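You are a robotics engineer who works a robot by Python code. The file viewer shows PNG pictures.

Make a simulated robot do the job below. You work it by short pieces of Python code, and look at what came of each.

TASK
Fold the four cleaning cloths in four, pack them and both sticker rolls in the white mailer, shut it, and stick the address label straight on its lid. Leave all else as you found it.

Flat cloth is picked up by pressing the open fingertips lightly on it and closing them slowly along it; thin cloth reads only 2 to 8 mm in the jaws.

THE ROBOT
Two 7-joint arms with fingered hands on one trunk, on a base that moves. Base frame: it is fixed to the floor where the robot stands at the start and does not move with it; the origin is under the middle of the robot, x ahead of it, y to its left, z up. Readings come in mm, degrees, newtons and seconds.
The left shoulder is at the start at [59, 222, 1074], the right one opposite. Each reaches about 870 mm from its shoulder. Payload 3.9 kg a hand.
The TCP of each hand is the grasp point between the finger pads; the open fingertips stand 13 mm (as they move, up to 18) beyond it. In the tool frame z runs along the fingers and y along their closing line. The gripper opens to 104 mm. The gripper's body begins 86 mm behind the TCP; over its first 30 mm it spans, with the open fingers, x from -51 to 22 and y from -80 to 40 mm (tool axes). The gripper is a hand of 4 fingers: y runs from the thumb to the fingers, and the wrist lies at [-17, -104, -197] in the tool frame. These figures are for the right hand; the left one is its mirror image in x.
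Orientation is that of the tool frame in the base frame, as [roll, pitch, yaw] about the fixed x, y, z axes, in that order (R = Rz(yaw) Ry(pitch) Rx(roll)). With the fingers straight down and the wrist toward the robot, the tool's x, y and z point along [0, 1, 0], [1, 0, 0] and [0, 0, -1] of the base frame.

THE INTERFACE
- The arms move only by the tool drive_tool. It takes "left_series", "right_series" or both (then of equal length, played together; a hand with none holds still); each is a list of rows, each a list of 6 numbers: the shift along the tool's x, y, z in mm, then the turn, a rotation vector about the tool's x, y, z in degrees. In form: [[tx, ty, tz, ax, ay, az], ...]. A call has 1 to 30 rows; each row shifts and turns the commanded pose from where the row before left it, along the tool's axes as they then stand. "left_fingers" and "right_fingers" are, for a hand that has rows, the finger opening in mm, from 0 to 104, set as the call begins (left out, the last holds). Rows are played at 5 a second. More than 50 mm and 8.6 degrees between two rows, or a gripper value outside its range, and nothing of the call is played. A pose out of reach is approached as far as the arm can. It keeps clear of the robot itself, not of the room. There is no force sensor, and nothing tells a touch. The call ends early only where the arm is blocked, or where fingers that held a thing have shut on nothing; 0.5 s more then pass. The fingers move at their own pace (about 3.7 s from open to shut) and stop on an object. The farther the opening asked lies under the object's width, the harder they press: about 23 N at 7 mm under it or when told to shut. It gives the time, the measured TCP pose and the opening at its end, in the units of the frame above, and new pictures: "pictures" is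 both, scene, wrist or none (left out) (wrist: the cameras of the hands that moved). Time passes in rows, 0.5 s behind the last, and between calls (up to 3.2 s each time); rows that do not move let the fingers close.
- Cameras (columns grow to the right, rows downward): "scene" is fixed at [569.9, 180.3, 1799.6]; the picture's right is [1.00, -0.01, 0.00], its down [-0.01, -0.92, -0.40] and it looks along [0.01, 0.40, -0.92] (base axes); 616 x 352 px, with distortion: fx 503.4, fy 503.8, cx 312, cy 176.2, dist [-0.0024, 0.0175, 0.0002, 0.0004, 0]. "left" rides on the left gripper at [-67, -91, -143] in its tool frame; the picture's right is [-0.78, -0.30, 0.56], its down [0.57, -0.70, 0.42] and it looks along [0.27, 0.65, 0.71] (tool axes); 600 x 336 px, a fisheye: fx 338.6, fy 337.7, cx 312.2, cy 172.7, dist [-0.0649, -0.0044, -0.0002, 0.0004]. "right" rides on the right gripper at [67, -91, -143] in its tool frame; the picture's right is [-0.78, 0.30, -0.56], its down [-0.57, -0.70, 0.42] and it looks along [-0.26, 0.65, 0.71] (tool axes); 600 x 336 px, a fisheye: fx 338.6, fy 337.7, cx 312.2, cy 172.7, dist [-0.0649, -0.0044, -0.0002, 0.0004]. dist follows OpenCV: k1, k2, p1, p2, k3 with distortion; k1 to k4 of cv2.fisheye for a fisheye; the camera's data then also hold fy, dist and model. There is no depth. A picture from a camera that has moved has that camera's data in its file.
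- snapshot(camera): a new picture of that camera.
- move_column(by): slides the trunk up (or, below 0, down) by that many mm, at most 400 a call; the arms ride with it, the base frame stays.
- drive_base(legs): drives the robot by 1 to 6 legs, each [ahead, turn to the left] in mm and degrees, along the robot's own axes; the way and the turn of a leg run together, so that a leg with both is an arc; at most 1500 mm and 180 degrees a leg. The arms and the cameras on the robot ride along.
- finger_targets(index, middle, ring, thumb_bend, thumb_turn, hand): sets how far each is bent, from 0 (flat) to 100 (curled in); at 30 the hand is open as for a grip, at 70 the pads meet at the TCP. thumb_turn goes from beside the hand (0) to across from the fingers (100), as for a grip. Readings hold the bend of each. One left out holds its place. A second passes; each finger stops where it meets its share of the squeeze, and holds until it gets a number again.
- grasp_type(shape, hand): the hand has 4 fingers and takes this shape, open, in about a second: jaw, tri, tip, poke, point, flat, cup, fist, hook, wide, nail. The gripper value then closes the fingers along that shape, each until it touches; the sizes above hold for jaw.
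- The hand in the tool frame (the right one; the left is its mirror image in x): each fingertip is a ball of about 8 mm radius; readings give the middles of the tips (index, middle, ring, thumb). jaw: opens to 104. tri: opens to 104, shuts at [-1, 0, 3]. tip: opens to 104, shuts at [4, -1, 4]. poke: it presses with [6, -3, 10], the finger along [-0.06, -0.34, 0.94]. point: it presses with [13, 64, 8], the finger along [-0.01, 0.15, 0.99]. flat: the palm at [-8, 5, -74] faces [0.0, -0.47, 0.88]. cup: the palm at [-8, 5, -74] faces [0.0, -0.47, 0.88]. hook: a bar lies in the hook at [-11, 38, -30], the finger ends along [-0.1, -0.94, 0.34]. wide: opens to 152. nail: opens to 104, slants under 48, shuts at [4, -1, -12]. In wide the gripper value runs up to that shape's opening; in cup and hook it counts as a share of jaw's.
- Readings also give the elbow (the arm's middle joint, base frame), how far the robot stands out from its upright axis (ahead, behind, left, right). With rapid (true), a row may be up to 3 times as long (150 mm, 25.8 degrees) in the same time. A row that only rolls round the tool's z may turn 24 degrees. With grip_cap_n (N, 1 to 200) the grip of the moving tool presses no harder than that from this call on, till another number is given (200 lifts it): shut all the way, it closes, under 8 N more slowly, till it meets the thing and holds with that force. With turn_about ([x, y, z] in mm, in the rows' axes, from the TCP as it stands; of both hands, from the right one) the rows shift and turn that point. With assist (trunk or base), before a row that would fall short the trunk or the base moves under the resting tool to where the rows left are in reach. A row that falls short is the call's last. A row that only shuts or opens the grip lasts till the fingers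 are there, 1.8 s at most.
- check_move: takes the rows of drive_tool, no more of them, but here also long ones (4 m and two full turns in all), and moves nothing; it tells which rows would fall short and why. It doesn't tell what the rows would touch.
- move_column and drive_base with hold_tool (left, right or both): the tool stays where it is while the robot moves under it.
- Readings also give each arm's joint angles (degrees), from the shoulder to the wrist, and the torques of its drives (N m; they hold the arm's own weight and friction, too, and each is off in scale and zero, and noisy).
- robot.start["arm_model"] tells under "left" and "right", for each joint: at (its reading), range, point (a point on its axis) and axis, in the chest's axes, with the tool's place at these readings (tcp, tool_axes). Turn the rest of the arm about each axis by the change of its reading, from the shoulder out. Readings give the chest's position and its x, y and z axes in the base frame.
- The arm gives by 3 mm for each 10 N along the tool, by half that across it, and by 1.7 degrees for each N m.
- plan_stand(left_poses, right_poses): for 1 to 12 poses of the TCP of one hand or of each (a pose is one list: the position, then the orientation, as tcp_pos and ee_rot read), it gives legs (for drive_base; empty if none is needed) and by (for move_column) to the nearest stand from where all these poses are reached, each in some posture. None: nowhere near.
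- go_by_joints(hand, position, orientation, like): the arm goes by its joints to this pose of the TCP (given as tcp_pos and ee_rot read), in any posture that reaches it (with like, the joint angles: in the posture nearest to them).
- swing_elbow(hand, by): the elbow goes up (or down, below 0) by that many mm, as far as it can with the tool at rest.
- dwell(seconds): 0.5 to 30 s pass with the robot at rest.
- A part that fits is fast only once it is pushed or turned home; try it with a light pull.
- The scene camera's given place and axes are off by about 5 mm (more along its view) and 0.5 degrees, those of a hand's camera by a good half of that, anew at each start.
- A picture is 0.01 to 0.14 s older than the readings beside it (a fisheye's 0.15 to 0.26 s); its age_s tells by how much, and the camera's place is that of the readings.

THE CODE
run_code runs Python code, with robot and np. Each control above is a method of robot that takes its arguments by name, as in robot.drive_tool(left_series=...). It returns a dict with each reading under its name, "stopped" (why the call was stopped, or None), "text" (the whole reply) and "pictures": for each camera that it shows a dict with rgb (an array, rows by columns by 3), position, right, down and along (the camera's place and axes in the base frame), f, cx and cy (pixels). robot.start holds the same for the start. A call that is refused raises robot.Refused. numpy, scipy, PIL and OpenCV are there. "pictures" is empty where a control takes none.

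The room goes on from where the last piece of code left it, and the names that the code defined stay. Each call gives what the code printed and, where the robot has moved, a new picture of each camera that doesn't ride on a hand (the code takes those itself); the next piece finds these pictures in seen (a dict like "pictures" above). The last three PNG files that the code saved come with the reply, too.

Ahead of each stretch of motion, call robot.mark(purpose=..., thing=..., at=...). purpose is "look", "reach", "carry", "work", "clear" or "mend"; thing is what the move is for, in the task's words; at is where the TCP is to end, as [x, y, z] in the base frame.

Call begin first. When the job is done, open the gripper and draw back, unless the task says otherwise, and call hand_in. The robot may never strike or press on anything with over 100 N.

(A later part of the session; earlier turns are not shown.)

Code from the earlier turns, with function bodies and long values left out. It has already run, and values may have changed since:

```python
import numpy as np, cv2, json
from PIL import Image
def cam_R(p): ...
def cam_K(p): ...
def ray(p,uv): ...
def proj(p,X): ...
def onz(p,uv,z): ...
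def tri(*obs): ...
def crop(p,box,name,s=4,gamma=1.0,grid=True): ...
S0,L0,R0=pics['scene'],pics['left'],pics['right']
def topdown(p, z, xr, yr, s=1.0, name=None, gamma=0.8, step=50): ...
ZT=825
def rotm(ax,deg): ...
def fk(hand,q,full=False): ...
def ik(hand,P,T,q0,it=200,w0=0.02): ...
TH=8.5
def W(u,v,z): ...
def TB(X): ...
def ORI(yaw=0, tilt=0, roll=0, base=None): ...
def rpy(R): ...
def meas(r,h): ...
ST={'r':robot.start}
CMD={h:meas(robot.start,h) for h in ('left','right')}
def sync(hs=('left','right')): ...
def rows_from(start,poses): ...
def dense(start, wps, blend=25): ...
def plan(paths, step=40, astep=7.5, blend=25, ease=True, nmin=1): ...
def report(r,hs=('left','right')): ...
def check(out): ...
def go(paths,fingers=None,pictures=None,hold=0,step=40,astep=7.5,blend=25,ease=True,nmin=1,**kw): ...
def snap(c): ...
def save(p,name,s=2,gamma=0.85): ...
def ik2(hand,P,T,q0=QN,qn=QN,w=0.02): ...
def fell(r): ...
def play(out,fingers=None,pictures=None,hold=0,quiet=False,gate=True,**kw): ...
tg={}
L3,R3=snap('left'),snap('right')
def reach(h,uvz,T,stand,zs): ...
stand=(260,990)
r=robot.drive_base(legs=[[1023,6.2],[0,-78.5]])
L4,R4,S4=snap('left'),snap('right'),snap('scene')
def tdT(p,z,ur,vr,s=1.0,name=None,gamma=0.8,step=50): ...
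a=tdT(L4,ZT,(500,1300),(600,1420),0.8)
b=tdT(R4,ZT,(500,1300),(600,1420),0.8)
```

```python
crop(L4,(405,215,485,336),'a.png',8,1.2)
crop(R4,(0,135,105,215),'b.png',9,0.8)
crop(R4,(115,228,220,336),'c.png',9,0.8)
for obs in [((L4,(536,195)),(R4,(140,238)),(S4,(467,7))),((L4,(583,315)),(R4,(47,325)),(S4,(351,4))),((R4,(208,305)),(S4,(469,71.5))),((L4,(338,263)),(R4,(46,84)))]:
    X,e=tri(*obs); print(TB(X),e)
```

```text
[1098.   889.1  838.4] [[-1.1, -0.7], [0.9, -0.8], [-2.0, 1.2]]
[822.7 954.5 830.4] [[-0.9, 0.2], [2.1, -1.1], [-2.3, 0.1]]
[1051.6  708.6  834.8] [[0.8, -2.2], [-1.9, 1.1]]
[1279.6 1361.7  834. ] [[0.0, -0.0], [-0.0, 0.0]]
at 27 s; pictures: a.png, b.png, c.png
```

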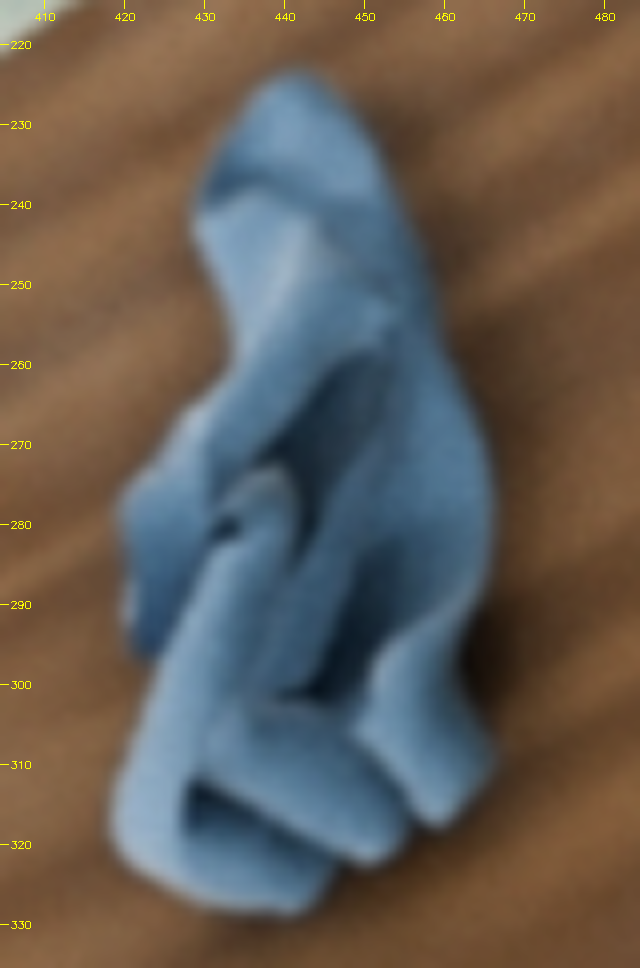

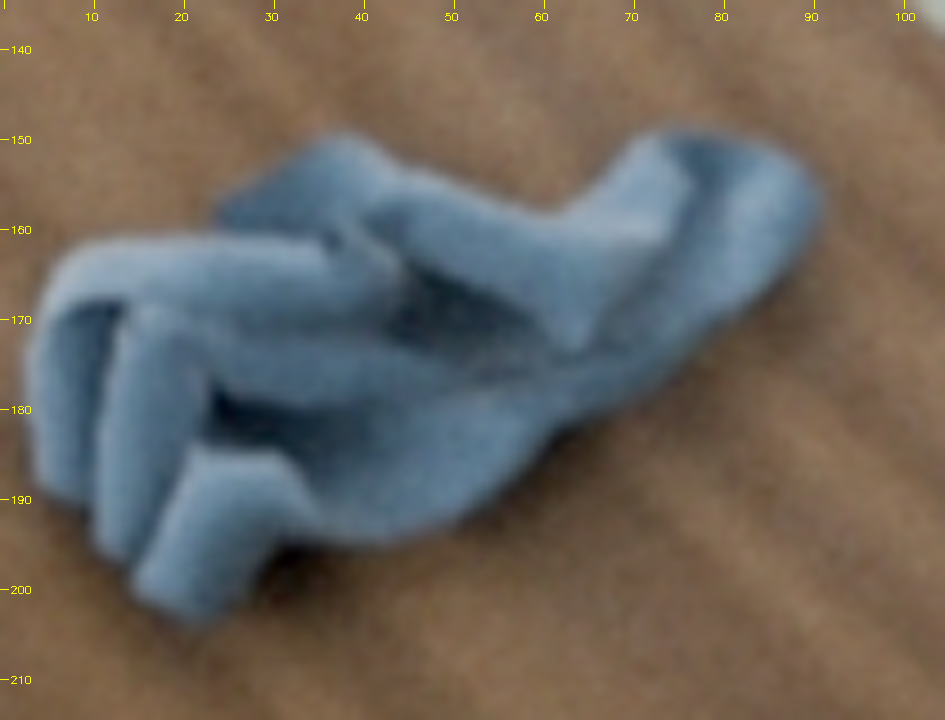

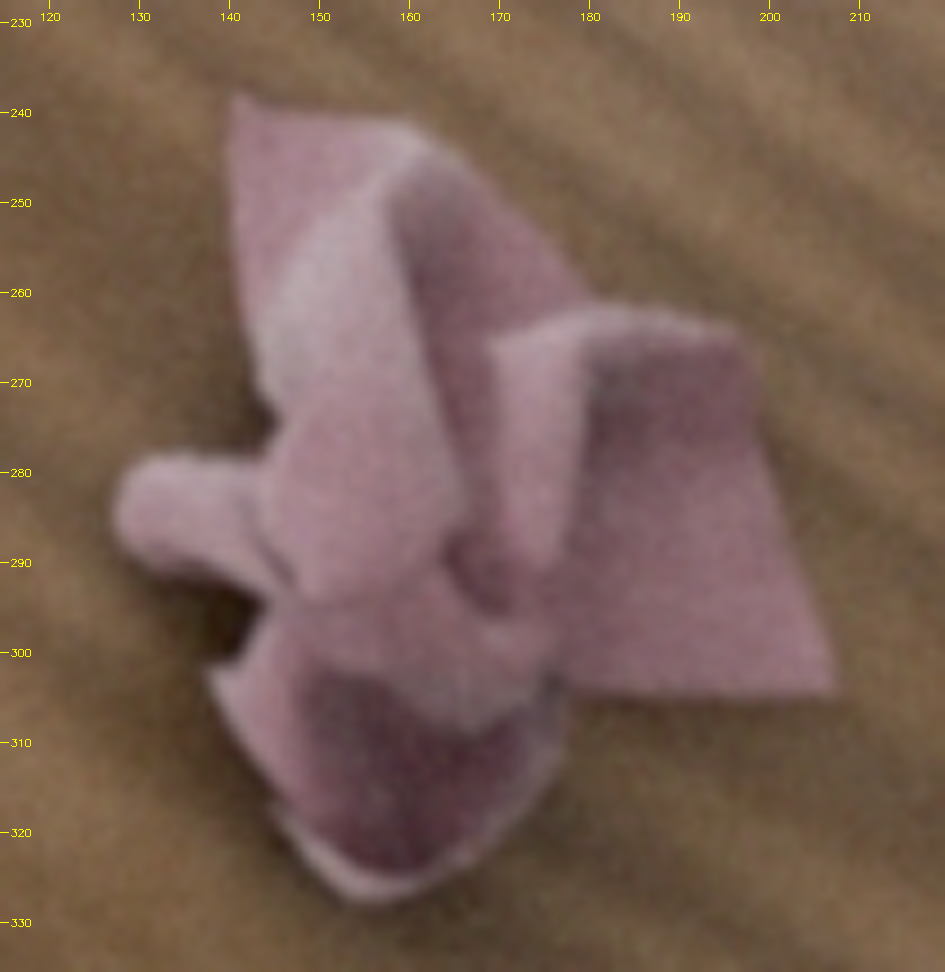

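```python
ZT=828
robot.mark(purpose="reach",thing="grey cleaning cloth",at=W(690,930,960).tolist())
out=plan({'left':[(W(790,1040,1150),ORI(0,10)),(W(680,930,970),ORI(0,0))],'right':[(W(740,765,1150),ORI(0,10)),(W(680,720,970),ORI(0,0))]},step=48,blend=80)
print(check(out))
```

```text
every row is in reach
left fingertips at the last pose, as now bent (base frame): [[595.0, 1018.0, 967.0], [593.0, 1041.0, 966.0], [589.0, 1065.0, 970.0], [476.0, 1012.0, 969.0]]
right fingertips at the last pose, as now bent (base frame): [[622.0, 834.0, 967.0], [627.0, 811.0, 966.0], [630.0, 787.0, 970.0], [507.0, 804.0, 969.0]]
at 27 s; pictures: scene
```

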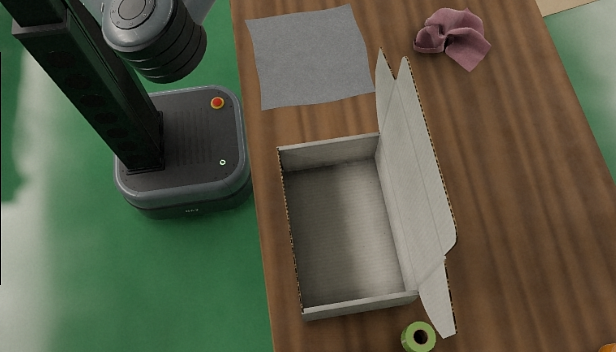

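```python
r=play(out,fingers={'left':48,'right':48})
print(r['left_fingertips'],r['right_fingertips'],r['left_bend'],r['chest position'])
L5,R5,S5=snap('left'),snap('right'),snap('scene')
save(L5,'a.png'); save(R5,'b.png')
a=tdT(L5,ZT,(500,1300),(600,1420),0.8); b=tdT(R5,ZT,(500,1300),(600,1420),0.8)
Image.fromarray(np.hstack([a,b])).save('c.png')
```

```text
left uvz [679.8 930.9 970.4] err [-0.2  0.9  0.4] aerr [ 0.2 -0.3  0.1] gap 47.7 q [ 53.  35. -85. 126.  17. -95. 101.]
right uvz [680.1 719.9 969.7] err [ 0.1 -0.1 -0.3] aerr [-0.1 -0.3  0. ] gap 47.7 q [-17.  24. -14. 139.   6. -80.  22.]
t 29.6
[[-9.9, 32.2, 4.3], [11.4, 32.0, 4.3], [32.4, 32.6, 0.9], [0.3, -31.8, 3.3]] [[9.9, 30.7, 4.4], [-10.3, 31.9, 3.9], [-31.8, 31.7, -0.3], [0.2, -32.6, 2.4]] [52.0, 51.0, 51.0, 51.0, 100.0] [109.7, 996.7, 1298.7]
at 30 s; pictures: scene, a.png, b.png, c.png
```

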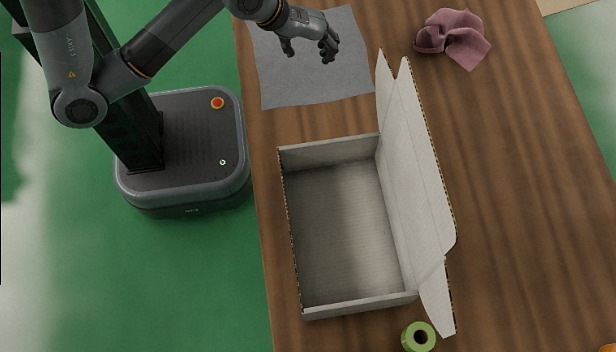

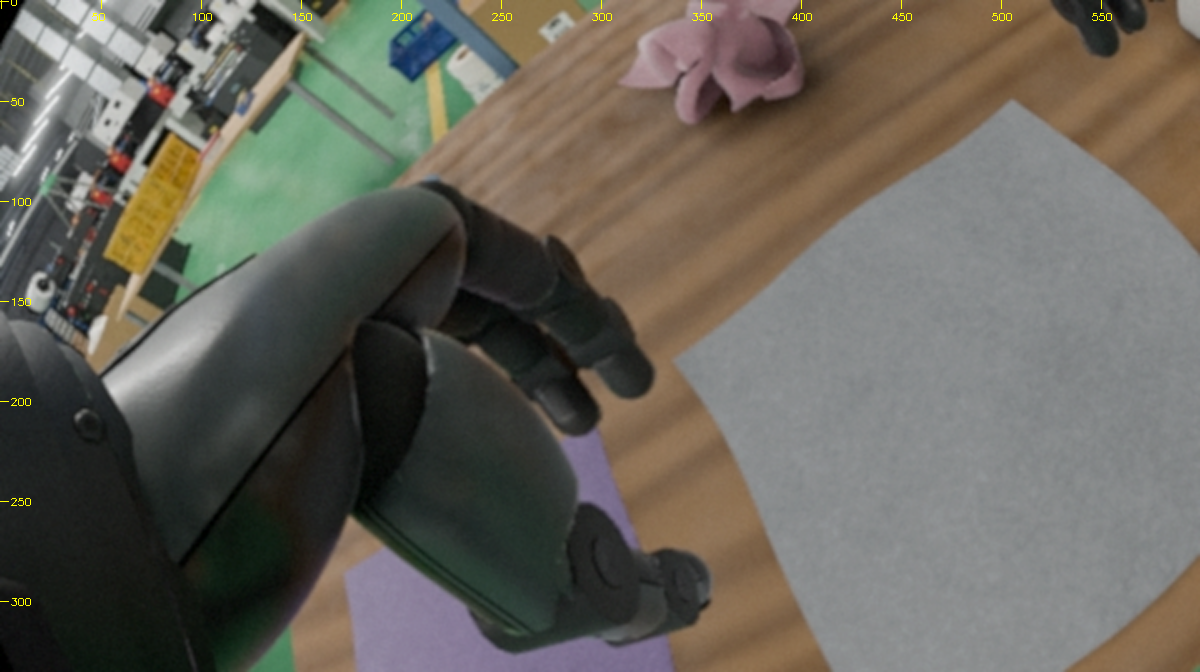

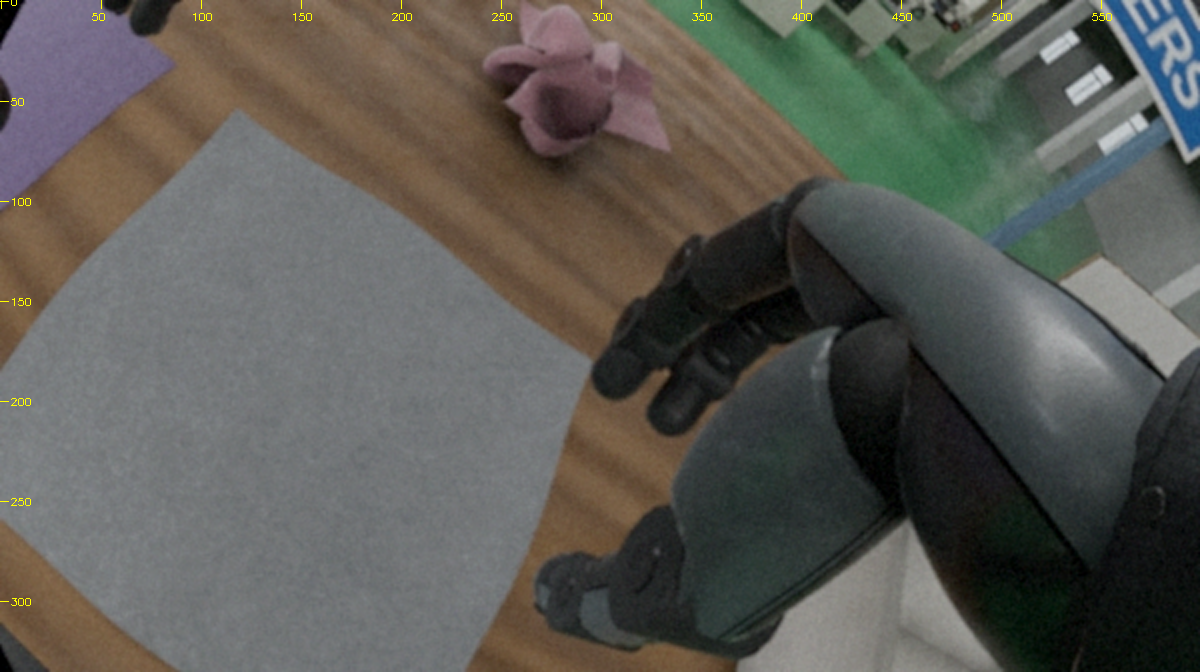

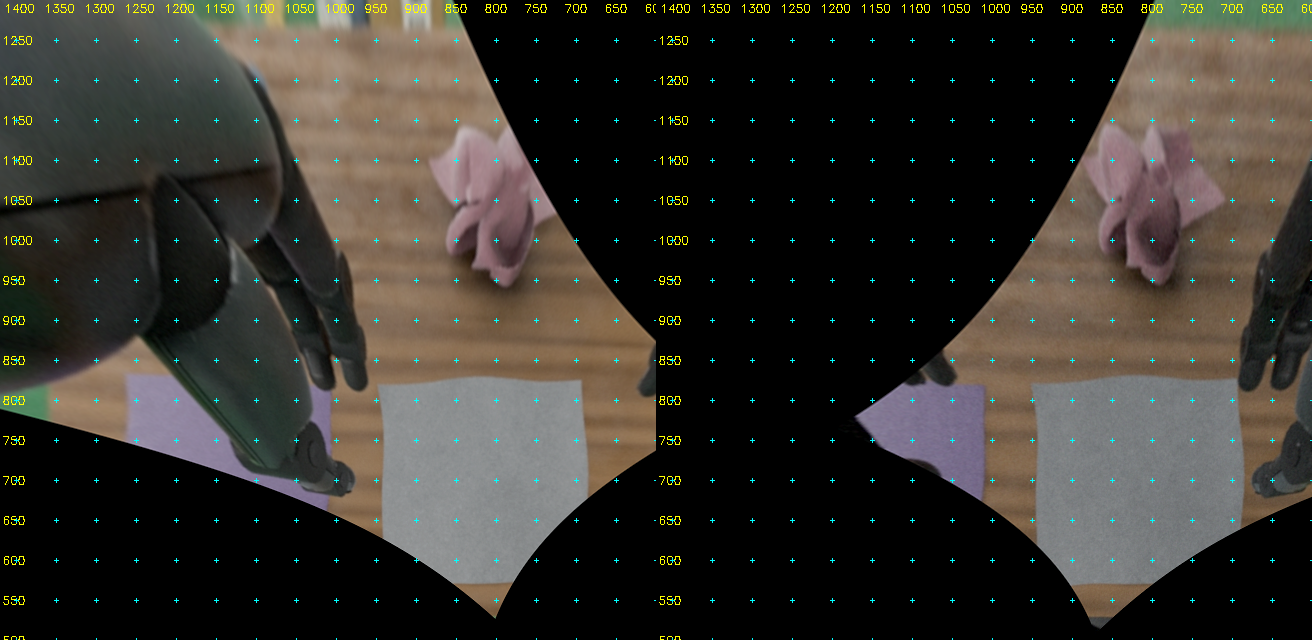

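```python
for obs in [((L5,(336,179)),(R5,(117.5,54))),((L5,(505.5,49)),(R5,(296,179))),((L5,(336,179)),(L4,(583,315))),((R5,(87.5,32.5)),(R4,(22.5,301.5))),((R5,(334,75)),(R4,(208,305))),((L5,(308.5,41)),(L4,(536,195))),((R5,(117.5,54)),(R4,(47,325)))]:
    X,e=tri(*obs); print(TB(X),e)
def overlay(ps,z,ur,vr,s,name,step=50,gamma=0.8):
    ims=[tdT(p,z,ur,vr,s,None,gamma,step) for p in ps]
    Image.fromarray(np.hstack(ims)).save(name)
overlay([L5,R5],829,(540,860),(660,990),2.0,'a.png',20)
overlay([S4],829,(540,860),(660,990),2.0,'b.png',20)
```

```text
[808.9 943.9 842. ] [[0.0, 0.0], [0.0, -0.0]]
[822.4 697.  833.7] [[-0.6, -0.8], [-0.7, 0.9]]
[824.2 950.4 822.1] [[-0.2, 0.9], [0.2, -0.6]]
[ 824.5 1017.   819. ] [[-0.8, -0.0], [0.5, 0.1]]
[1049.4  708.8  828.9] [[0.9, 0.5], [-0.8, -0.3]]
[1103.4  884.5  826.1] [[0.1, -0.1], [-0.0, 0.1]]
[820.8 955.6 825.4] [[-2.0, -0.3], [1.3, 0.2]]
at 30 s; pictures: a.png, b.png
```

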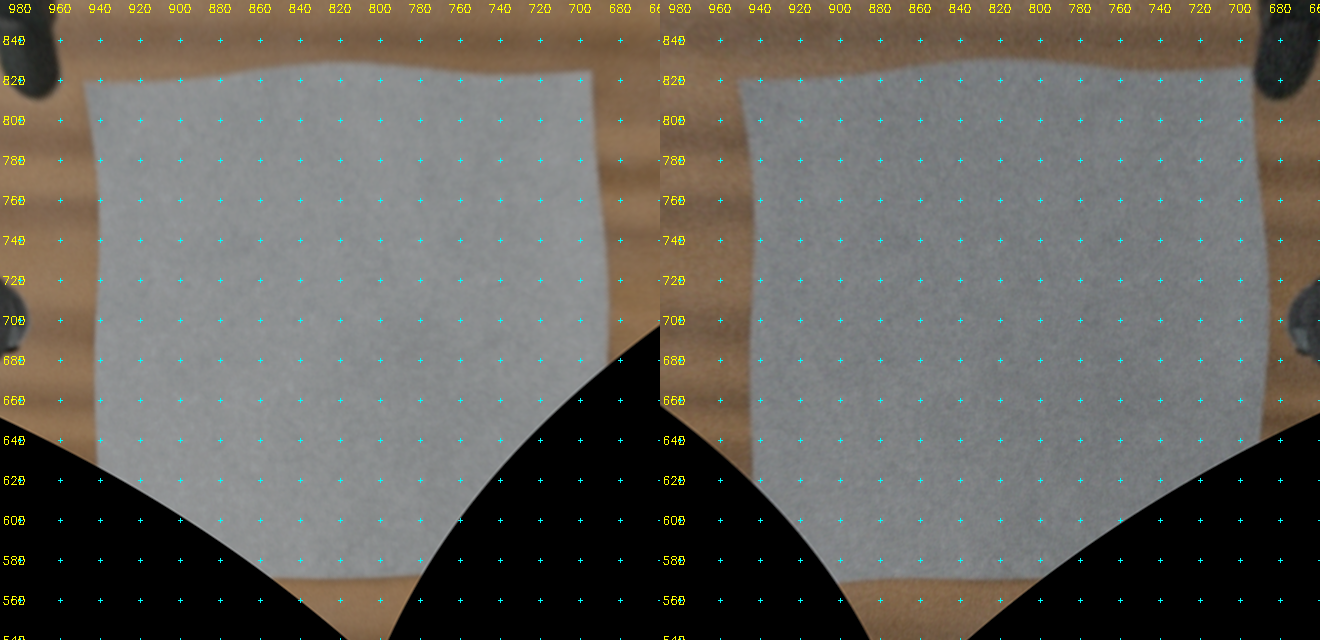

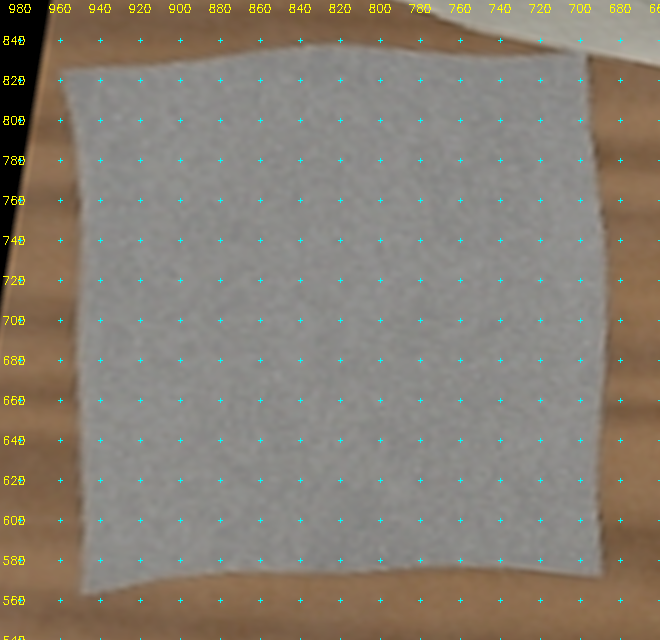

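```python
robot.mark(purpose="reach",thing="grey cleaning cloth",at=W(694,920,838).tolist())
def tips(r,h):
    P,R=meas(r,h); return TB(P+np.array(r[h+'_fingertips'])@R.T)
def st(r,hs=('left','right')):
    for h in hs:
        P,R=meas(r,h)
        print(h,'err',TB(P-CMD[h][0]),'tipz',tips(r,h)[:,2],'gap',r[h+'_finger_gap'],'tq',r[h+'_joint torques'],'bend',r[h+'_bend'])
r=go({'left':[(W(694,920,880),ORI(0,1)),(W(694,920,843),ORI(0,1))],'right':[(W(697,711,880),ORI(0,1)),(W(697,711,843),ORI(0,1))]},step=[40,15]); st(r)
r=go({'left':[(W(694,920,839),ORI(0,1))],'right':[(W(697,711,839),ORI(0,1))]},quiet=True); st(r)
L6,R6=snap('left'),snap('right')
save(L6,'a.png'); save(R6,'b.png')
```

```text
left uvz [693.8 920.7 843.1] err [-0.2  0.7  0.1] aerr [ 0.2 -0.  -0.1] gap 47.7 q [ 47.  29. -94. 105.   6. -80. 106.]
right uvz [696.8 711.5 843.1] err [-0.2  0.5  0.1] aerr [-0.3  0.1  0.1] gap 47.9 q [-20.  21. -17. 118.   1. -57.  22.]
t 31.4
left err [-0.2  0.7  0.1] tipz [839.3 839.4 842.9 839.2] gap 47.7 tq [10.76, 0.65, 6.61, 5.97, -1.41, -0.12, 0.12] bend [52.0, 51.0, 51.0, 51.0, 100.0]
right err [-0.2  0.5  0.1] tipz [839.1 839.8 844.1 840.2] gap 47.9 tq [3.42, 1.76, 2.86, 8.17, -1.08, 0.63, 0.0] bend [52.0, 51.0, 51.0, 51.0, 100.0]
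left err [0.  0.6 0. ] tipz [835.3 835.4 838.8 835.1] gap 47.7 tq [11.48, -0.07, 6.59, 6.3, -1.37, -0.18, 0.04] bend [52.0, 51.0, 51.0, 51.0, 100.0]
right err [ 0.2  0.4 -0.1] tipz [834.9 835.6 839.9 836. ] gap 47.9 tq [3.22, 1.58, 2.76, 8.18, -1.06, 0.82, -0.02] bend [52.0, 51.0, 51.0, 51.0, 100.0]
at 32 s; pictures: scene, a.png, b.png
```

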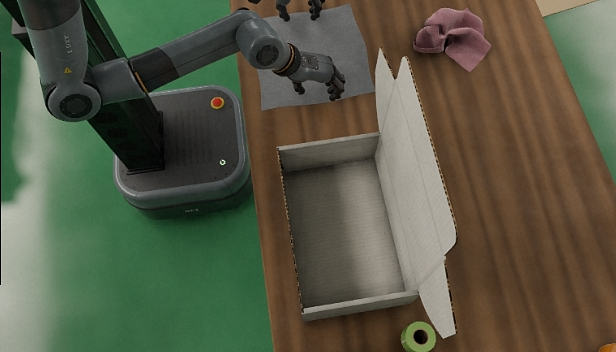

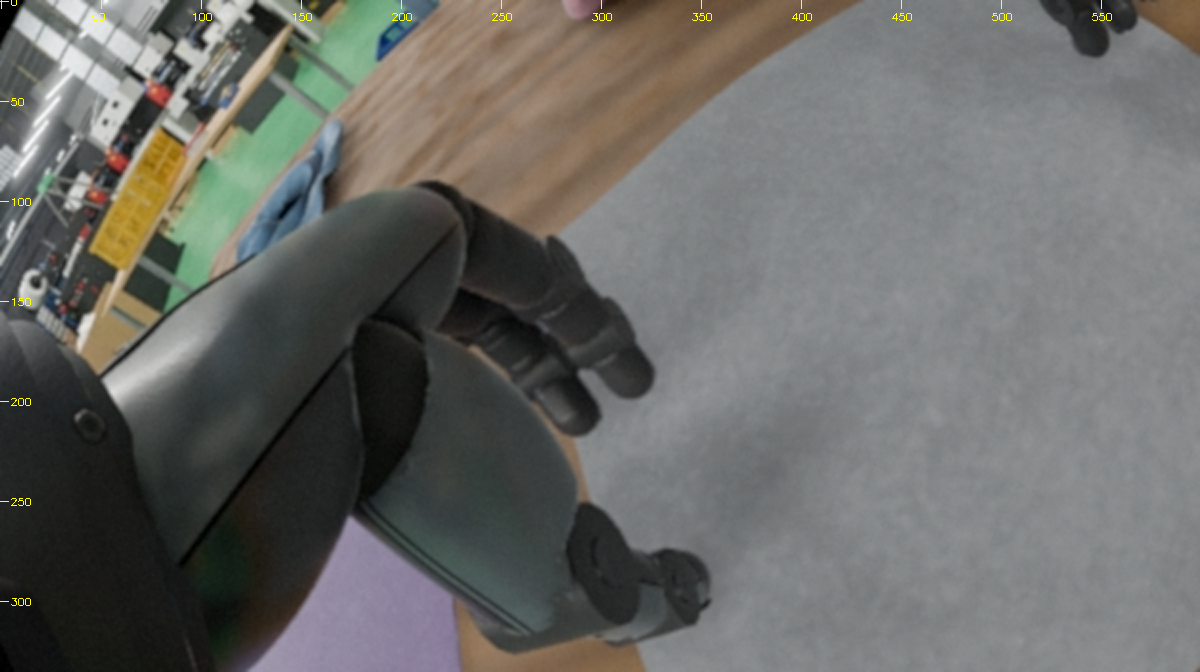

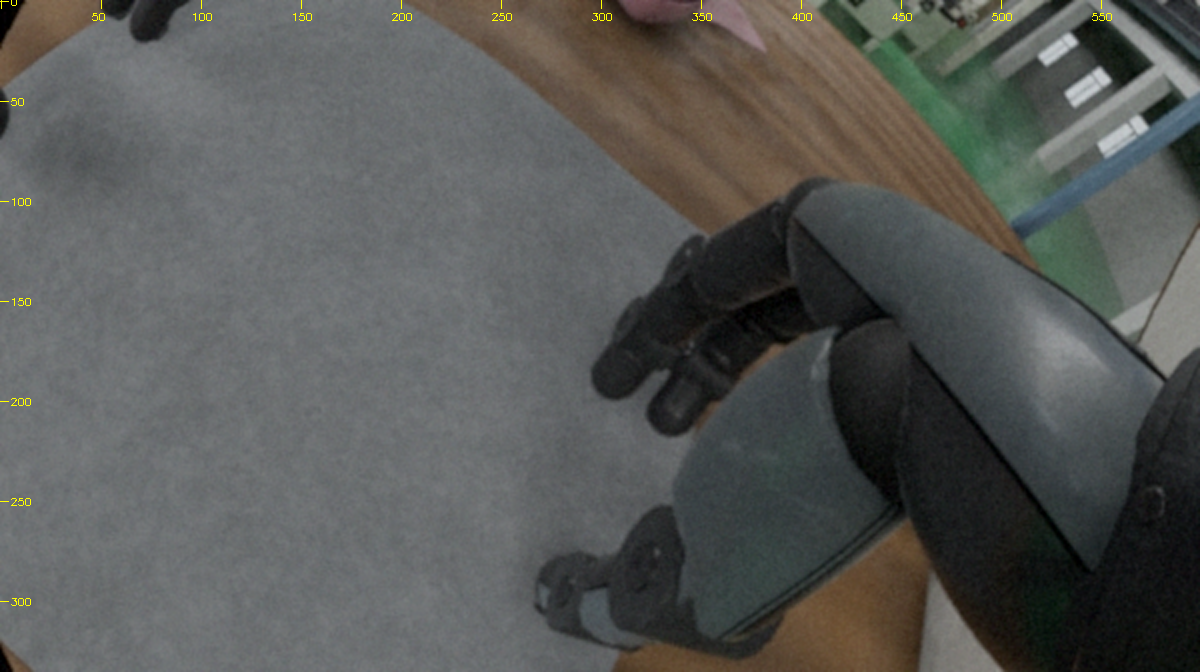

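```python
def touch(hs,dz=2.5,thr=0.9,nmax=4):
    act=list(hs); e0={h:(meas(ST['r'],h)[0]-CMD[h][0])[2] for h in hs}
    for k in range(nmax):
        r=go({h:[(CMD[h][0]-[0,0,dz],CMD[h][1])] for h in act},quiet=True,gate=False); print('z',[round(CMD[h][0][2],1) for h in hs]); st(r,hs)
        act=[h for h in act if (meas(r,h)[0]-CMD[h][0])[2]-e0[h]<thr]
        if not act: break
    return r
r=touch(('left','right'),nmax=3)
```

```text
z [np.float64(836.5), np.float64(836.5)]
left err [-0.1  0.4  0.5] tipz [833.2 833.3 836.8 833.1] gap 47.7 tq [10.88, -0.73, 6.57, 5.61, -1.44, -0.09, 0.13] bend [52.0, 51.0, 51.0, 51.0, 100.0]
right err [0.2 0.3 0.1] tipz [832.6 833.2 837.5 833.7] gap 47.9 tq [3.4, 1.72, 2.83, 8.26, -1.05, 0.78, -0.03] bend [52.0, 51.0, 51.0, 51.0, 100.0]
z [np.float64(834.0), np.float64(834.0)]
left err [0.2 0.5 0.2] tipz [830.5 830.6 834.  830.3] gap 47.7 tq [10.59, -0.43, 6.2, 5.34, -1.44, -0.07, 0.06] bend [52.0, 51.0, 51.0, 51.0, 100.0]
right err [0.5 0.3 0.4] tipz [830.4 831.1 835.4 831.5] gap 47.9 tq [3.3, 1.72, 2.91, 8.21, -1.01, 0.75, -0.01] bend [52.0, 51.0, 51.0, 51.0, 100.0]
z [np.float64(831.5), np.float64(831.5)]
left err [0.2 1.  0. ] tipz [827.8 827.9 831.3 827.6] gap 47.7 tq [10.94, -0.23, 6.09, 5.3, -1.36, -0.07, 0.01] bend [52.0, 51.0, 51.0, 51.0, 100.0]
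right err [0.3 0.5 2.5] tipz [830.  830.7 835.  831.1] gap 47.9 tq [2.37, 2.6, 2.39, 6.96, -0.62, 0.34, -0.06] bend [52.0, 51.0, 51.0, 50.0, 100.0]
at 34 s; pictures: scene
```

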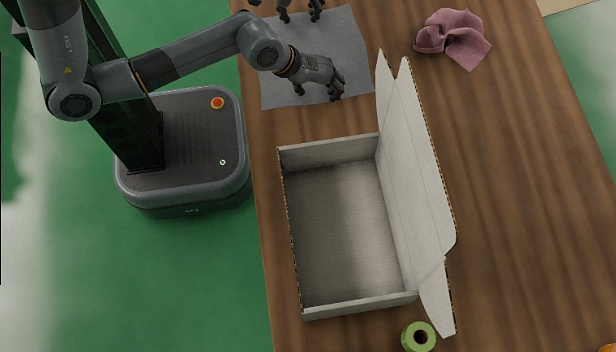

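```python
r=touch(('left',),dz=2.5,nmax=2,thr=1.2)
```

```text
z [np.float64(829.0)]
left err [0.2 0.8 2.2] tipz [827.4 827.5 831.  828.7] gap 48.3 tq [9.84, 0.05, 5.22, 4.71, -0.74, 0.02, -0.06] bend [52.0, 51.0, 51.0, 50.0, 100.0]
at 34 s; pictures: scene
```

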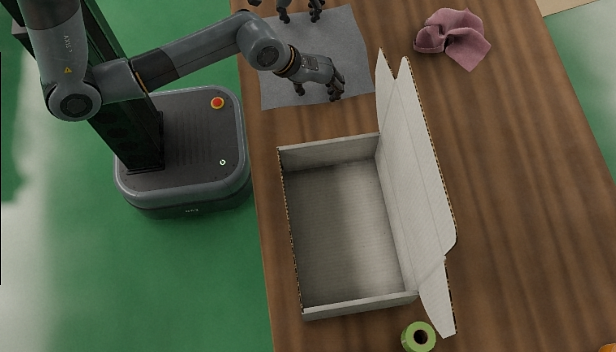

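```python
robot.mark(purpose="work",thing="grey cleaning cloth",at=W(694,920,829).tolist())
r=play({'left':[],'right':[]},fingers={'left':0,'right':0},hold=9); st(r)
print(r['left_fingertips'],r['right_fingertips'])
L7,R7=snap('left'),snap('right')
save(L7,'a.png'); save(R7,'b.png')
```

```text
left uvz [693.5 919.7 831.4] err [-0.5 -0.3  2.4] aerr [ 0.1 -0.1 -0.1] gap 0.0 q [ 47.  28. -95. 103.   5. -79. 107.]
right uvz [697.  711.7 834.3] err [-0.   0.7  2.8] aerr [-0.2 -0.   0.1] gap 0.0 q [-20.  21. -17. 117.   0. -56.  22.]
t 38.7
left err [-0.5 -0.3  2.4] tipz [828.  827.8 830.3 827.5] gap 0.0 tq [10.14, 1.17, 5.49, 4.32, -0.82, -0.34, 0.0] bend [70.0, 72.0, 72.0, 70.0, 100.0]
right err [-0.   0.7  2.8] tipz [829.9 829.8 834.4 831. ] gap 0.0 tq [1.87, 2.45, 2.91, 6.45, -0.89, 0.29, -0.1] bend [70.0, 72.0, 72.0, 69.0, 100.0]
[[-7.7, 2.3, 3.4], [11.0, 0.1, 3.6], [28.6, 1.7, 1.2], [1.0, -4.7, 3.8]] [[7.1, 0.4, 4.4], [-11.6, 0.5, 4.5], [-29.2, -0.6, 0.0], [0.3, -10.0, 3.1]]
at 39 s; pictures: scene, a.png, b.png
```

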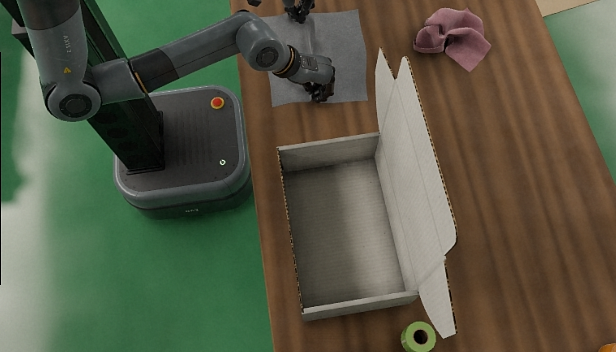

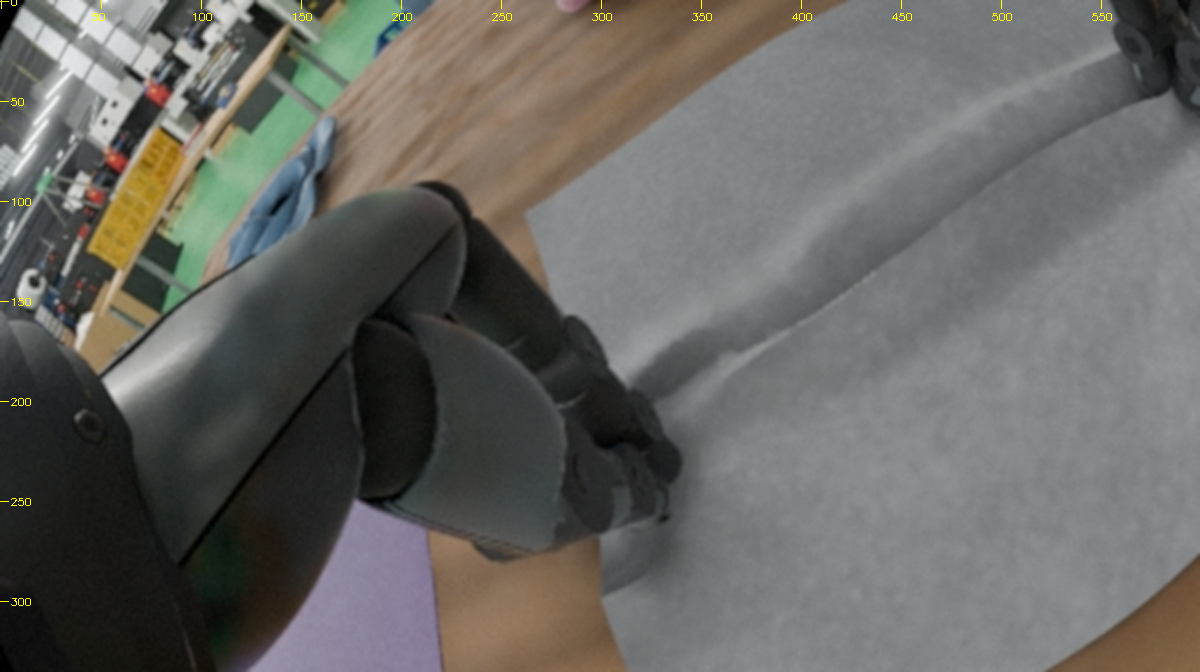

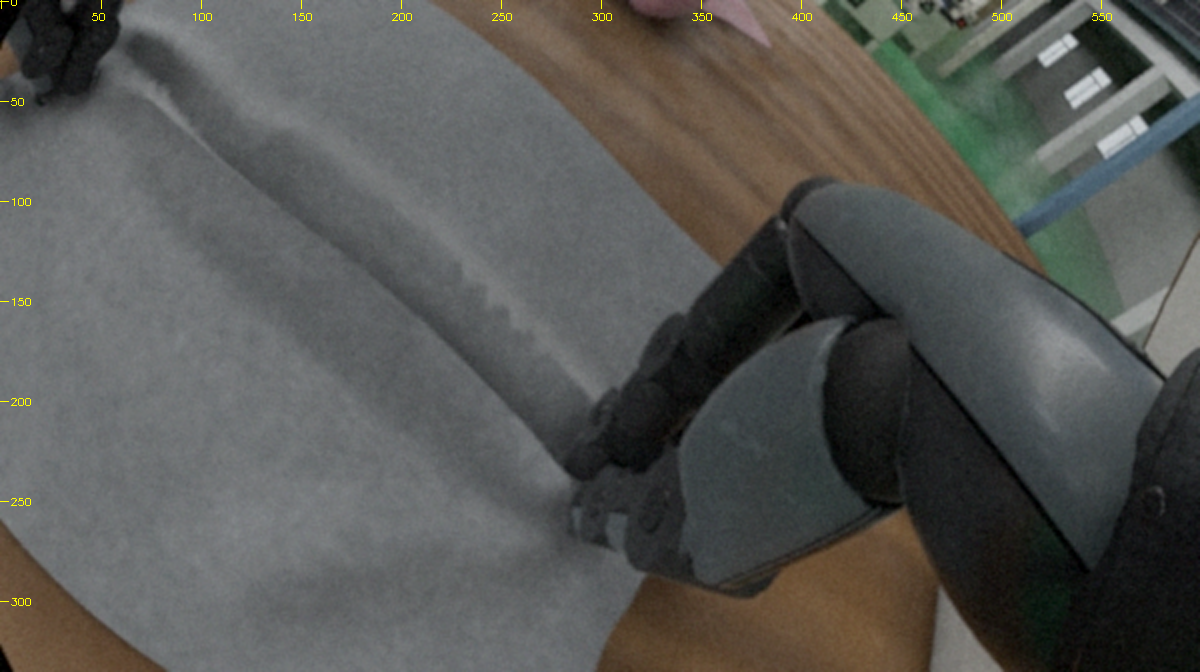

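```python
robot.mark(purpose="work",thing="grey cleaning cloth",at=W(735,920,962).tolist())
r=go({'left':[(W(696,920,865),ORI(0,1)),(W(735,920,962),ORI(0,5))],'right':[(W(699,711,868),ORI(0,1)),(W(738,711,965),ORI(0,5))]},step=[14,22]); st(r)
L8,R8=snap('left'),snap('right')
save(L8,'a.png'); save(R8,'b.png'); crop(snap('scene'),(220,0,420,140),'c.png',5)
```

```text
left uvz [735.6 921.  962.1] err [0.6 1.  0.1] aerr [-0.2  0.3 -0. ] gap 0.0 q [ 55.  34. -85. 117.  15. -88. 100.]
right uvz [738.3 711.2 965.5] err [0.3 0.2 0.5] aerr [ 0.  -0.1  0.2] gap 0.0 q [-10.  23. -12. 130.   7. -73.  22.]
t 41.0
left err [0.6 1.  0.1] tipz [958.9 957.8 961.2 958.7] gap 0.0 tq [12.8, 1.12, 7.65, 4.59, -1.52, -0.12, 0.1] bend [70.0, 71.0, 71.0, 70.0, 100.0]
right err [0.3 0.2 0.5] tipz [961.2 961.1 965.4 961.5] gap 0.0 tq [4.44, 3.17, 3.83, 8.04, -0.94, 0.86, -0.05] bend [71.0, 72.0, 72.0, 69.0, 100.0]
at 42 s; pictures: scene, a.png, b.png, c.png
```

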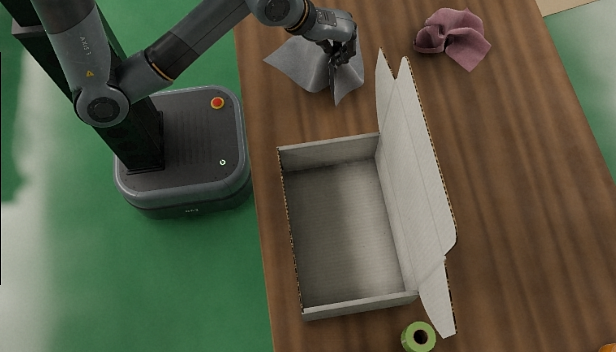

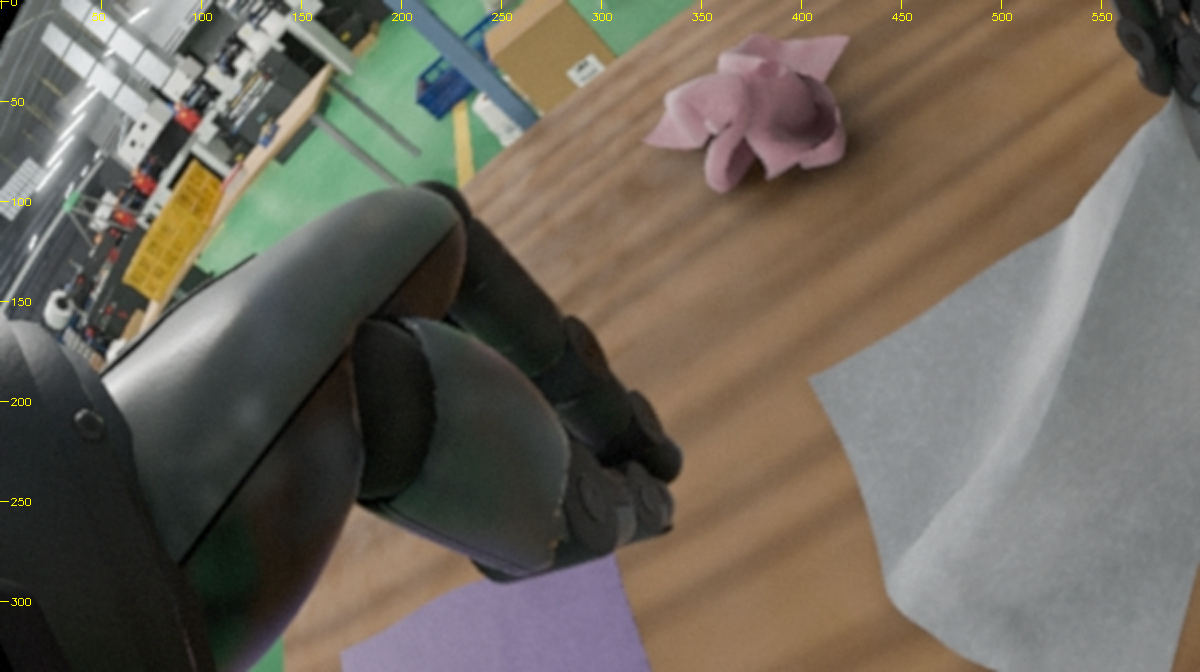

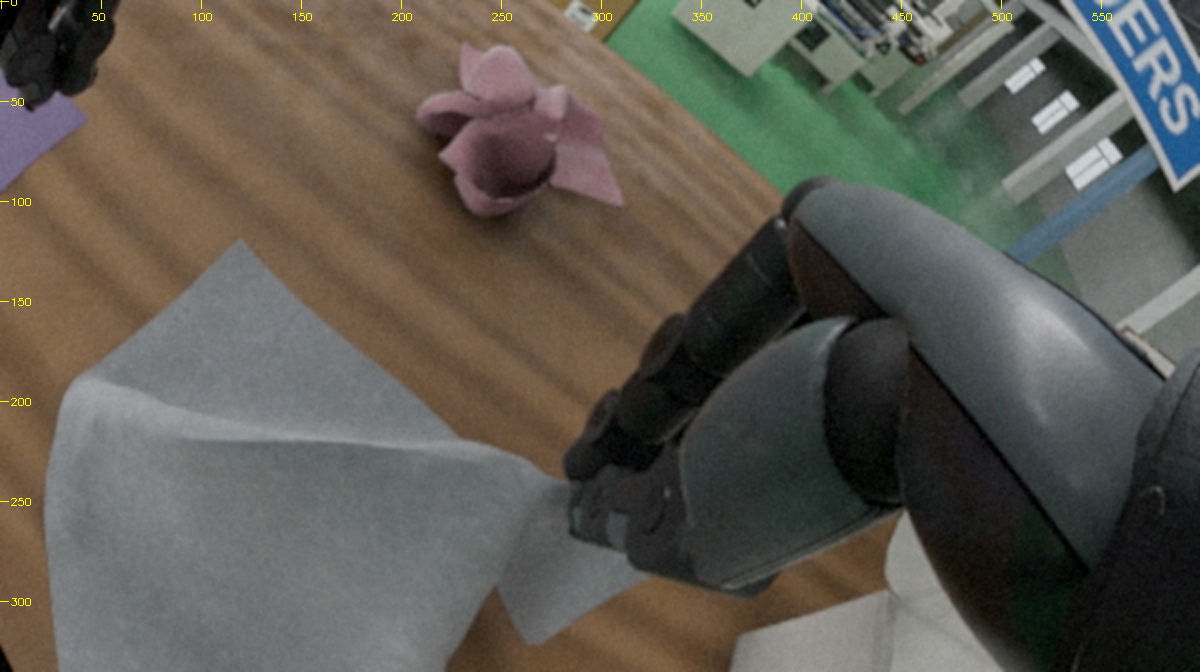

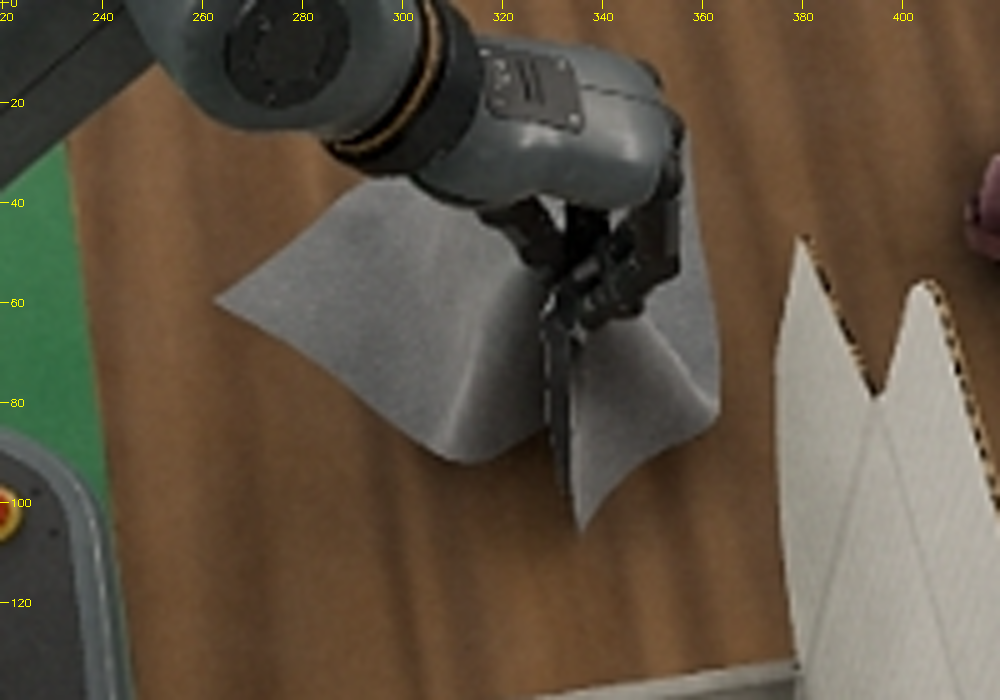

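```python
print(r['left_fingertips'],r['right_fingertips'])
ZT=820
S8=snap('scene')
print('FL',TB(onz(L8,[(403,189)],ZT+1)),TB(onz(R8,[(120,119)],ZT+1)),'NL',TB(onz(S8,[(262.5,59.5)],ZT+4)))
for a,b in [((444,295),(38,190)),((403,189),(120,119)),((450,305),(30,203))]:
    X,e=tri((L8,a),(R8,b)); print(TB(X),e)
overlay([L8,R8],821,(540,860),(660,990),2.0,'a.png',20)
crop(L8,(390,150,600,336),'b.png',5,1.3)
crop(R8,(0,100,280,336),'c.png',4,0.9)
```

```text
[[-7.7, 2.3, 3.4], [11.0, 3.6, 4.6], [30.1, 4.4, 1.2], [0.7, -8.1, 2.7]] [[7.1, 0.4, 4.4], [-11.6, 0.5, 4.5], [-29.2, -0.6, 0.0], [0.3, -10.0, 3.1]]
FL [[831.1 879.6 821. ]] [[833.3 883.4 821. ]] NL [[592.4 828.9 824. ]]
[709.4 890.9 837.2] [[-0.4, -0.8], [-0.4, 0.7]]
[823.5 878.5 833.2] [[-0.5, -0.8], [-0.5, 0.8]]
[697.3 890.1 836.4] [[0.7, 1.0], [0.5, -1.1]]
at 44 s; pictures: a.png, b.png, c.png
```

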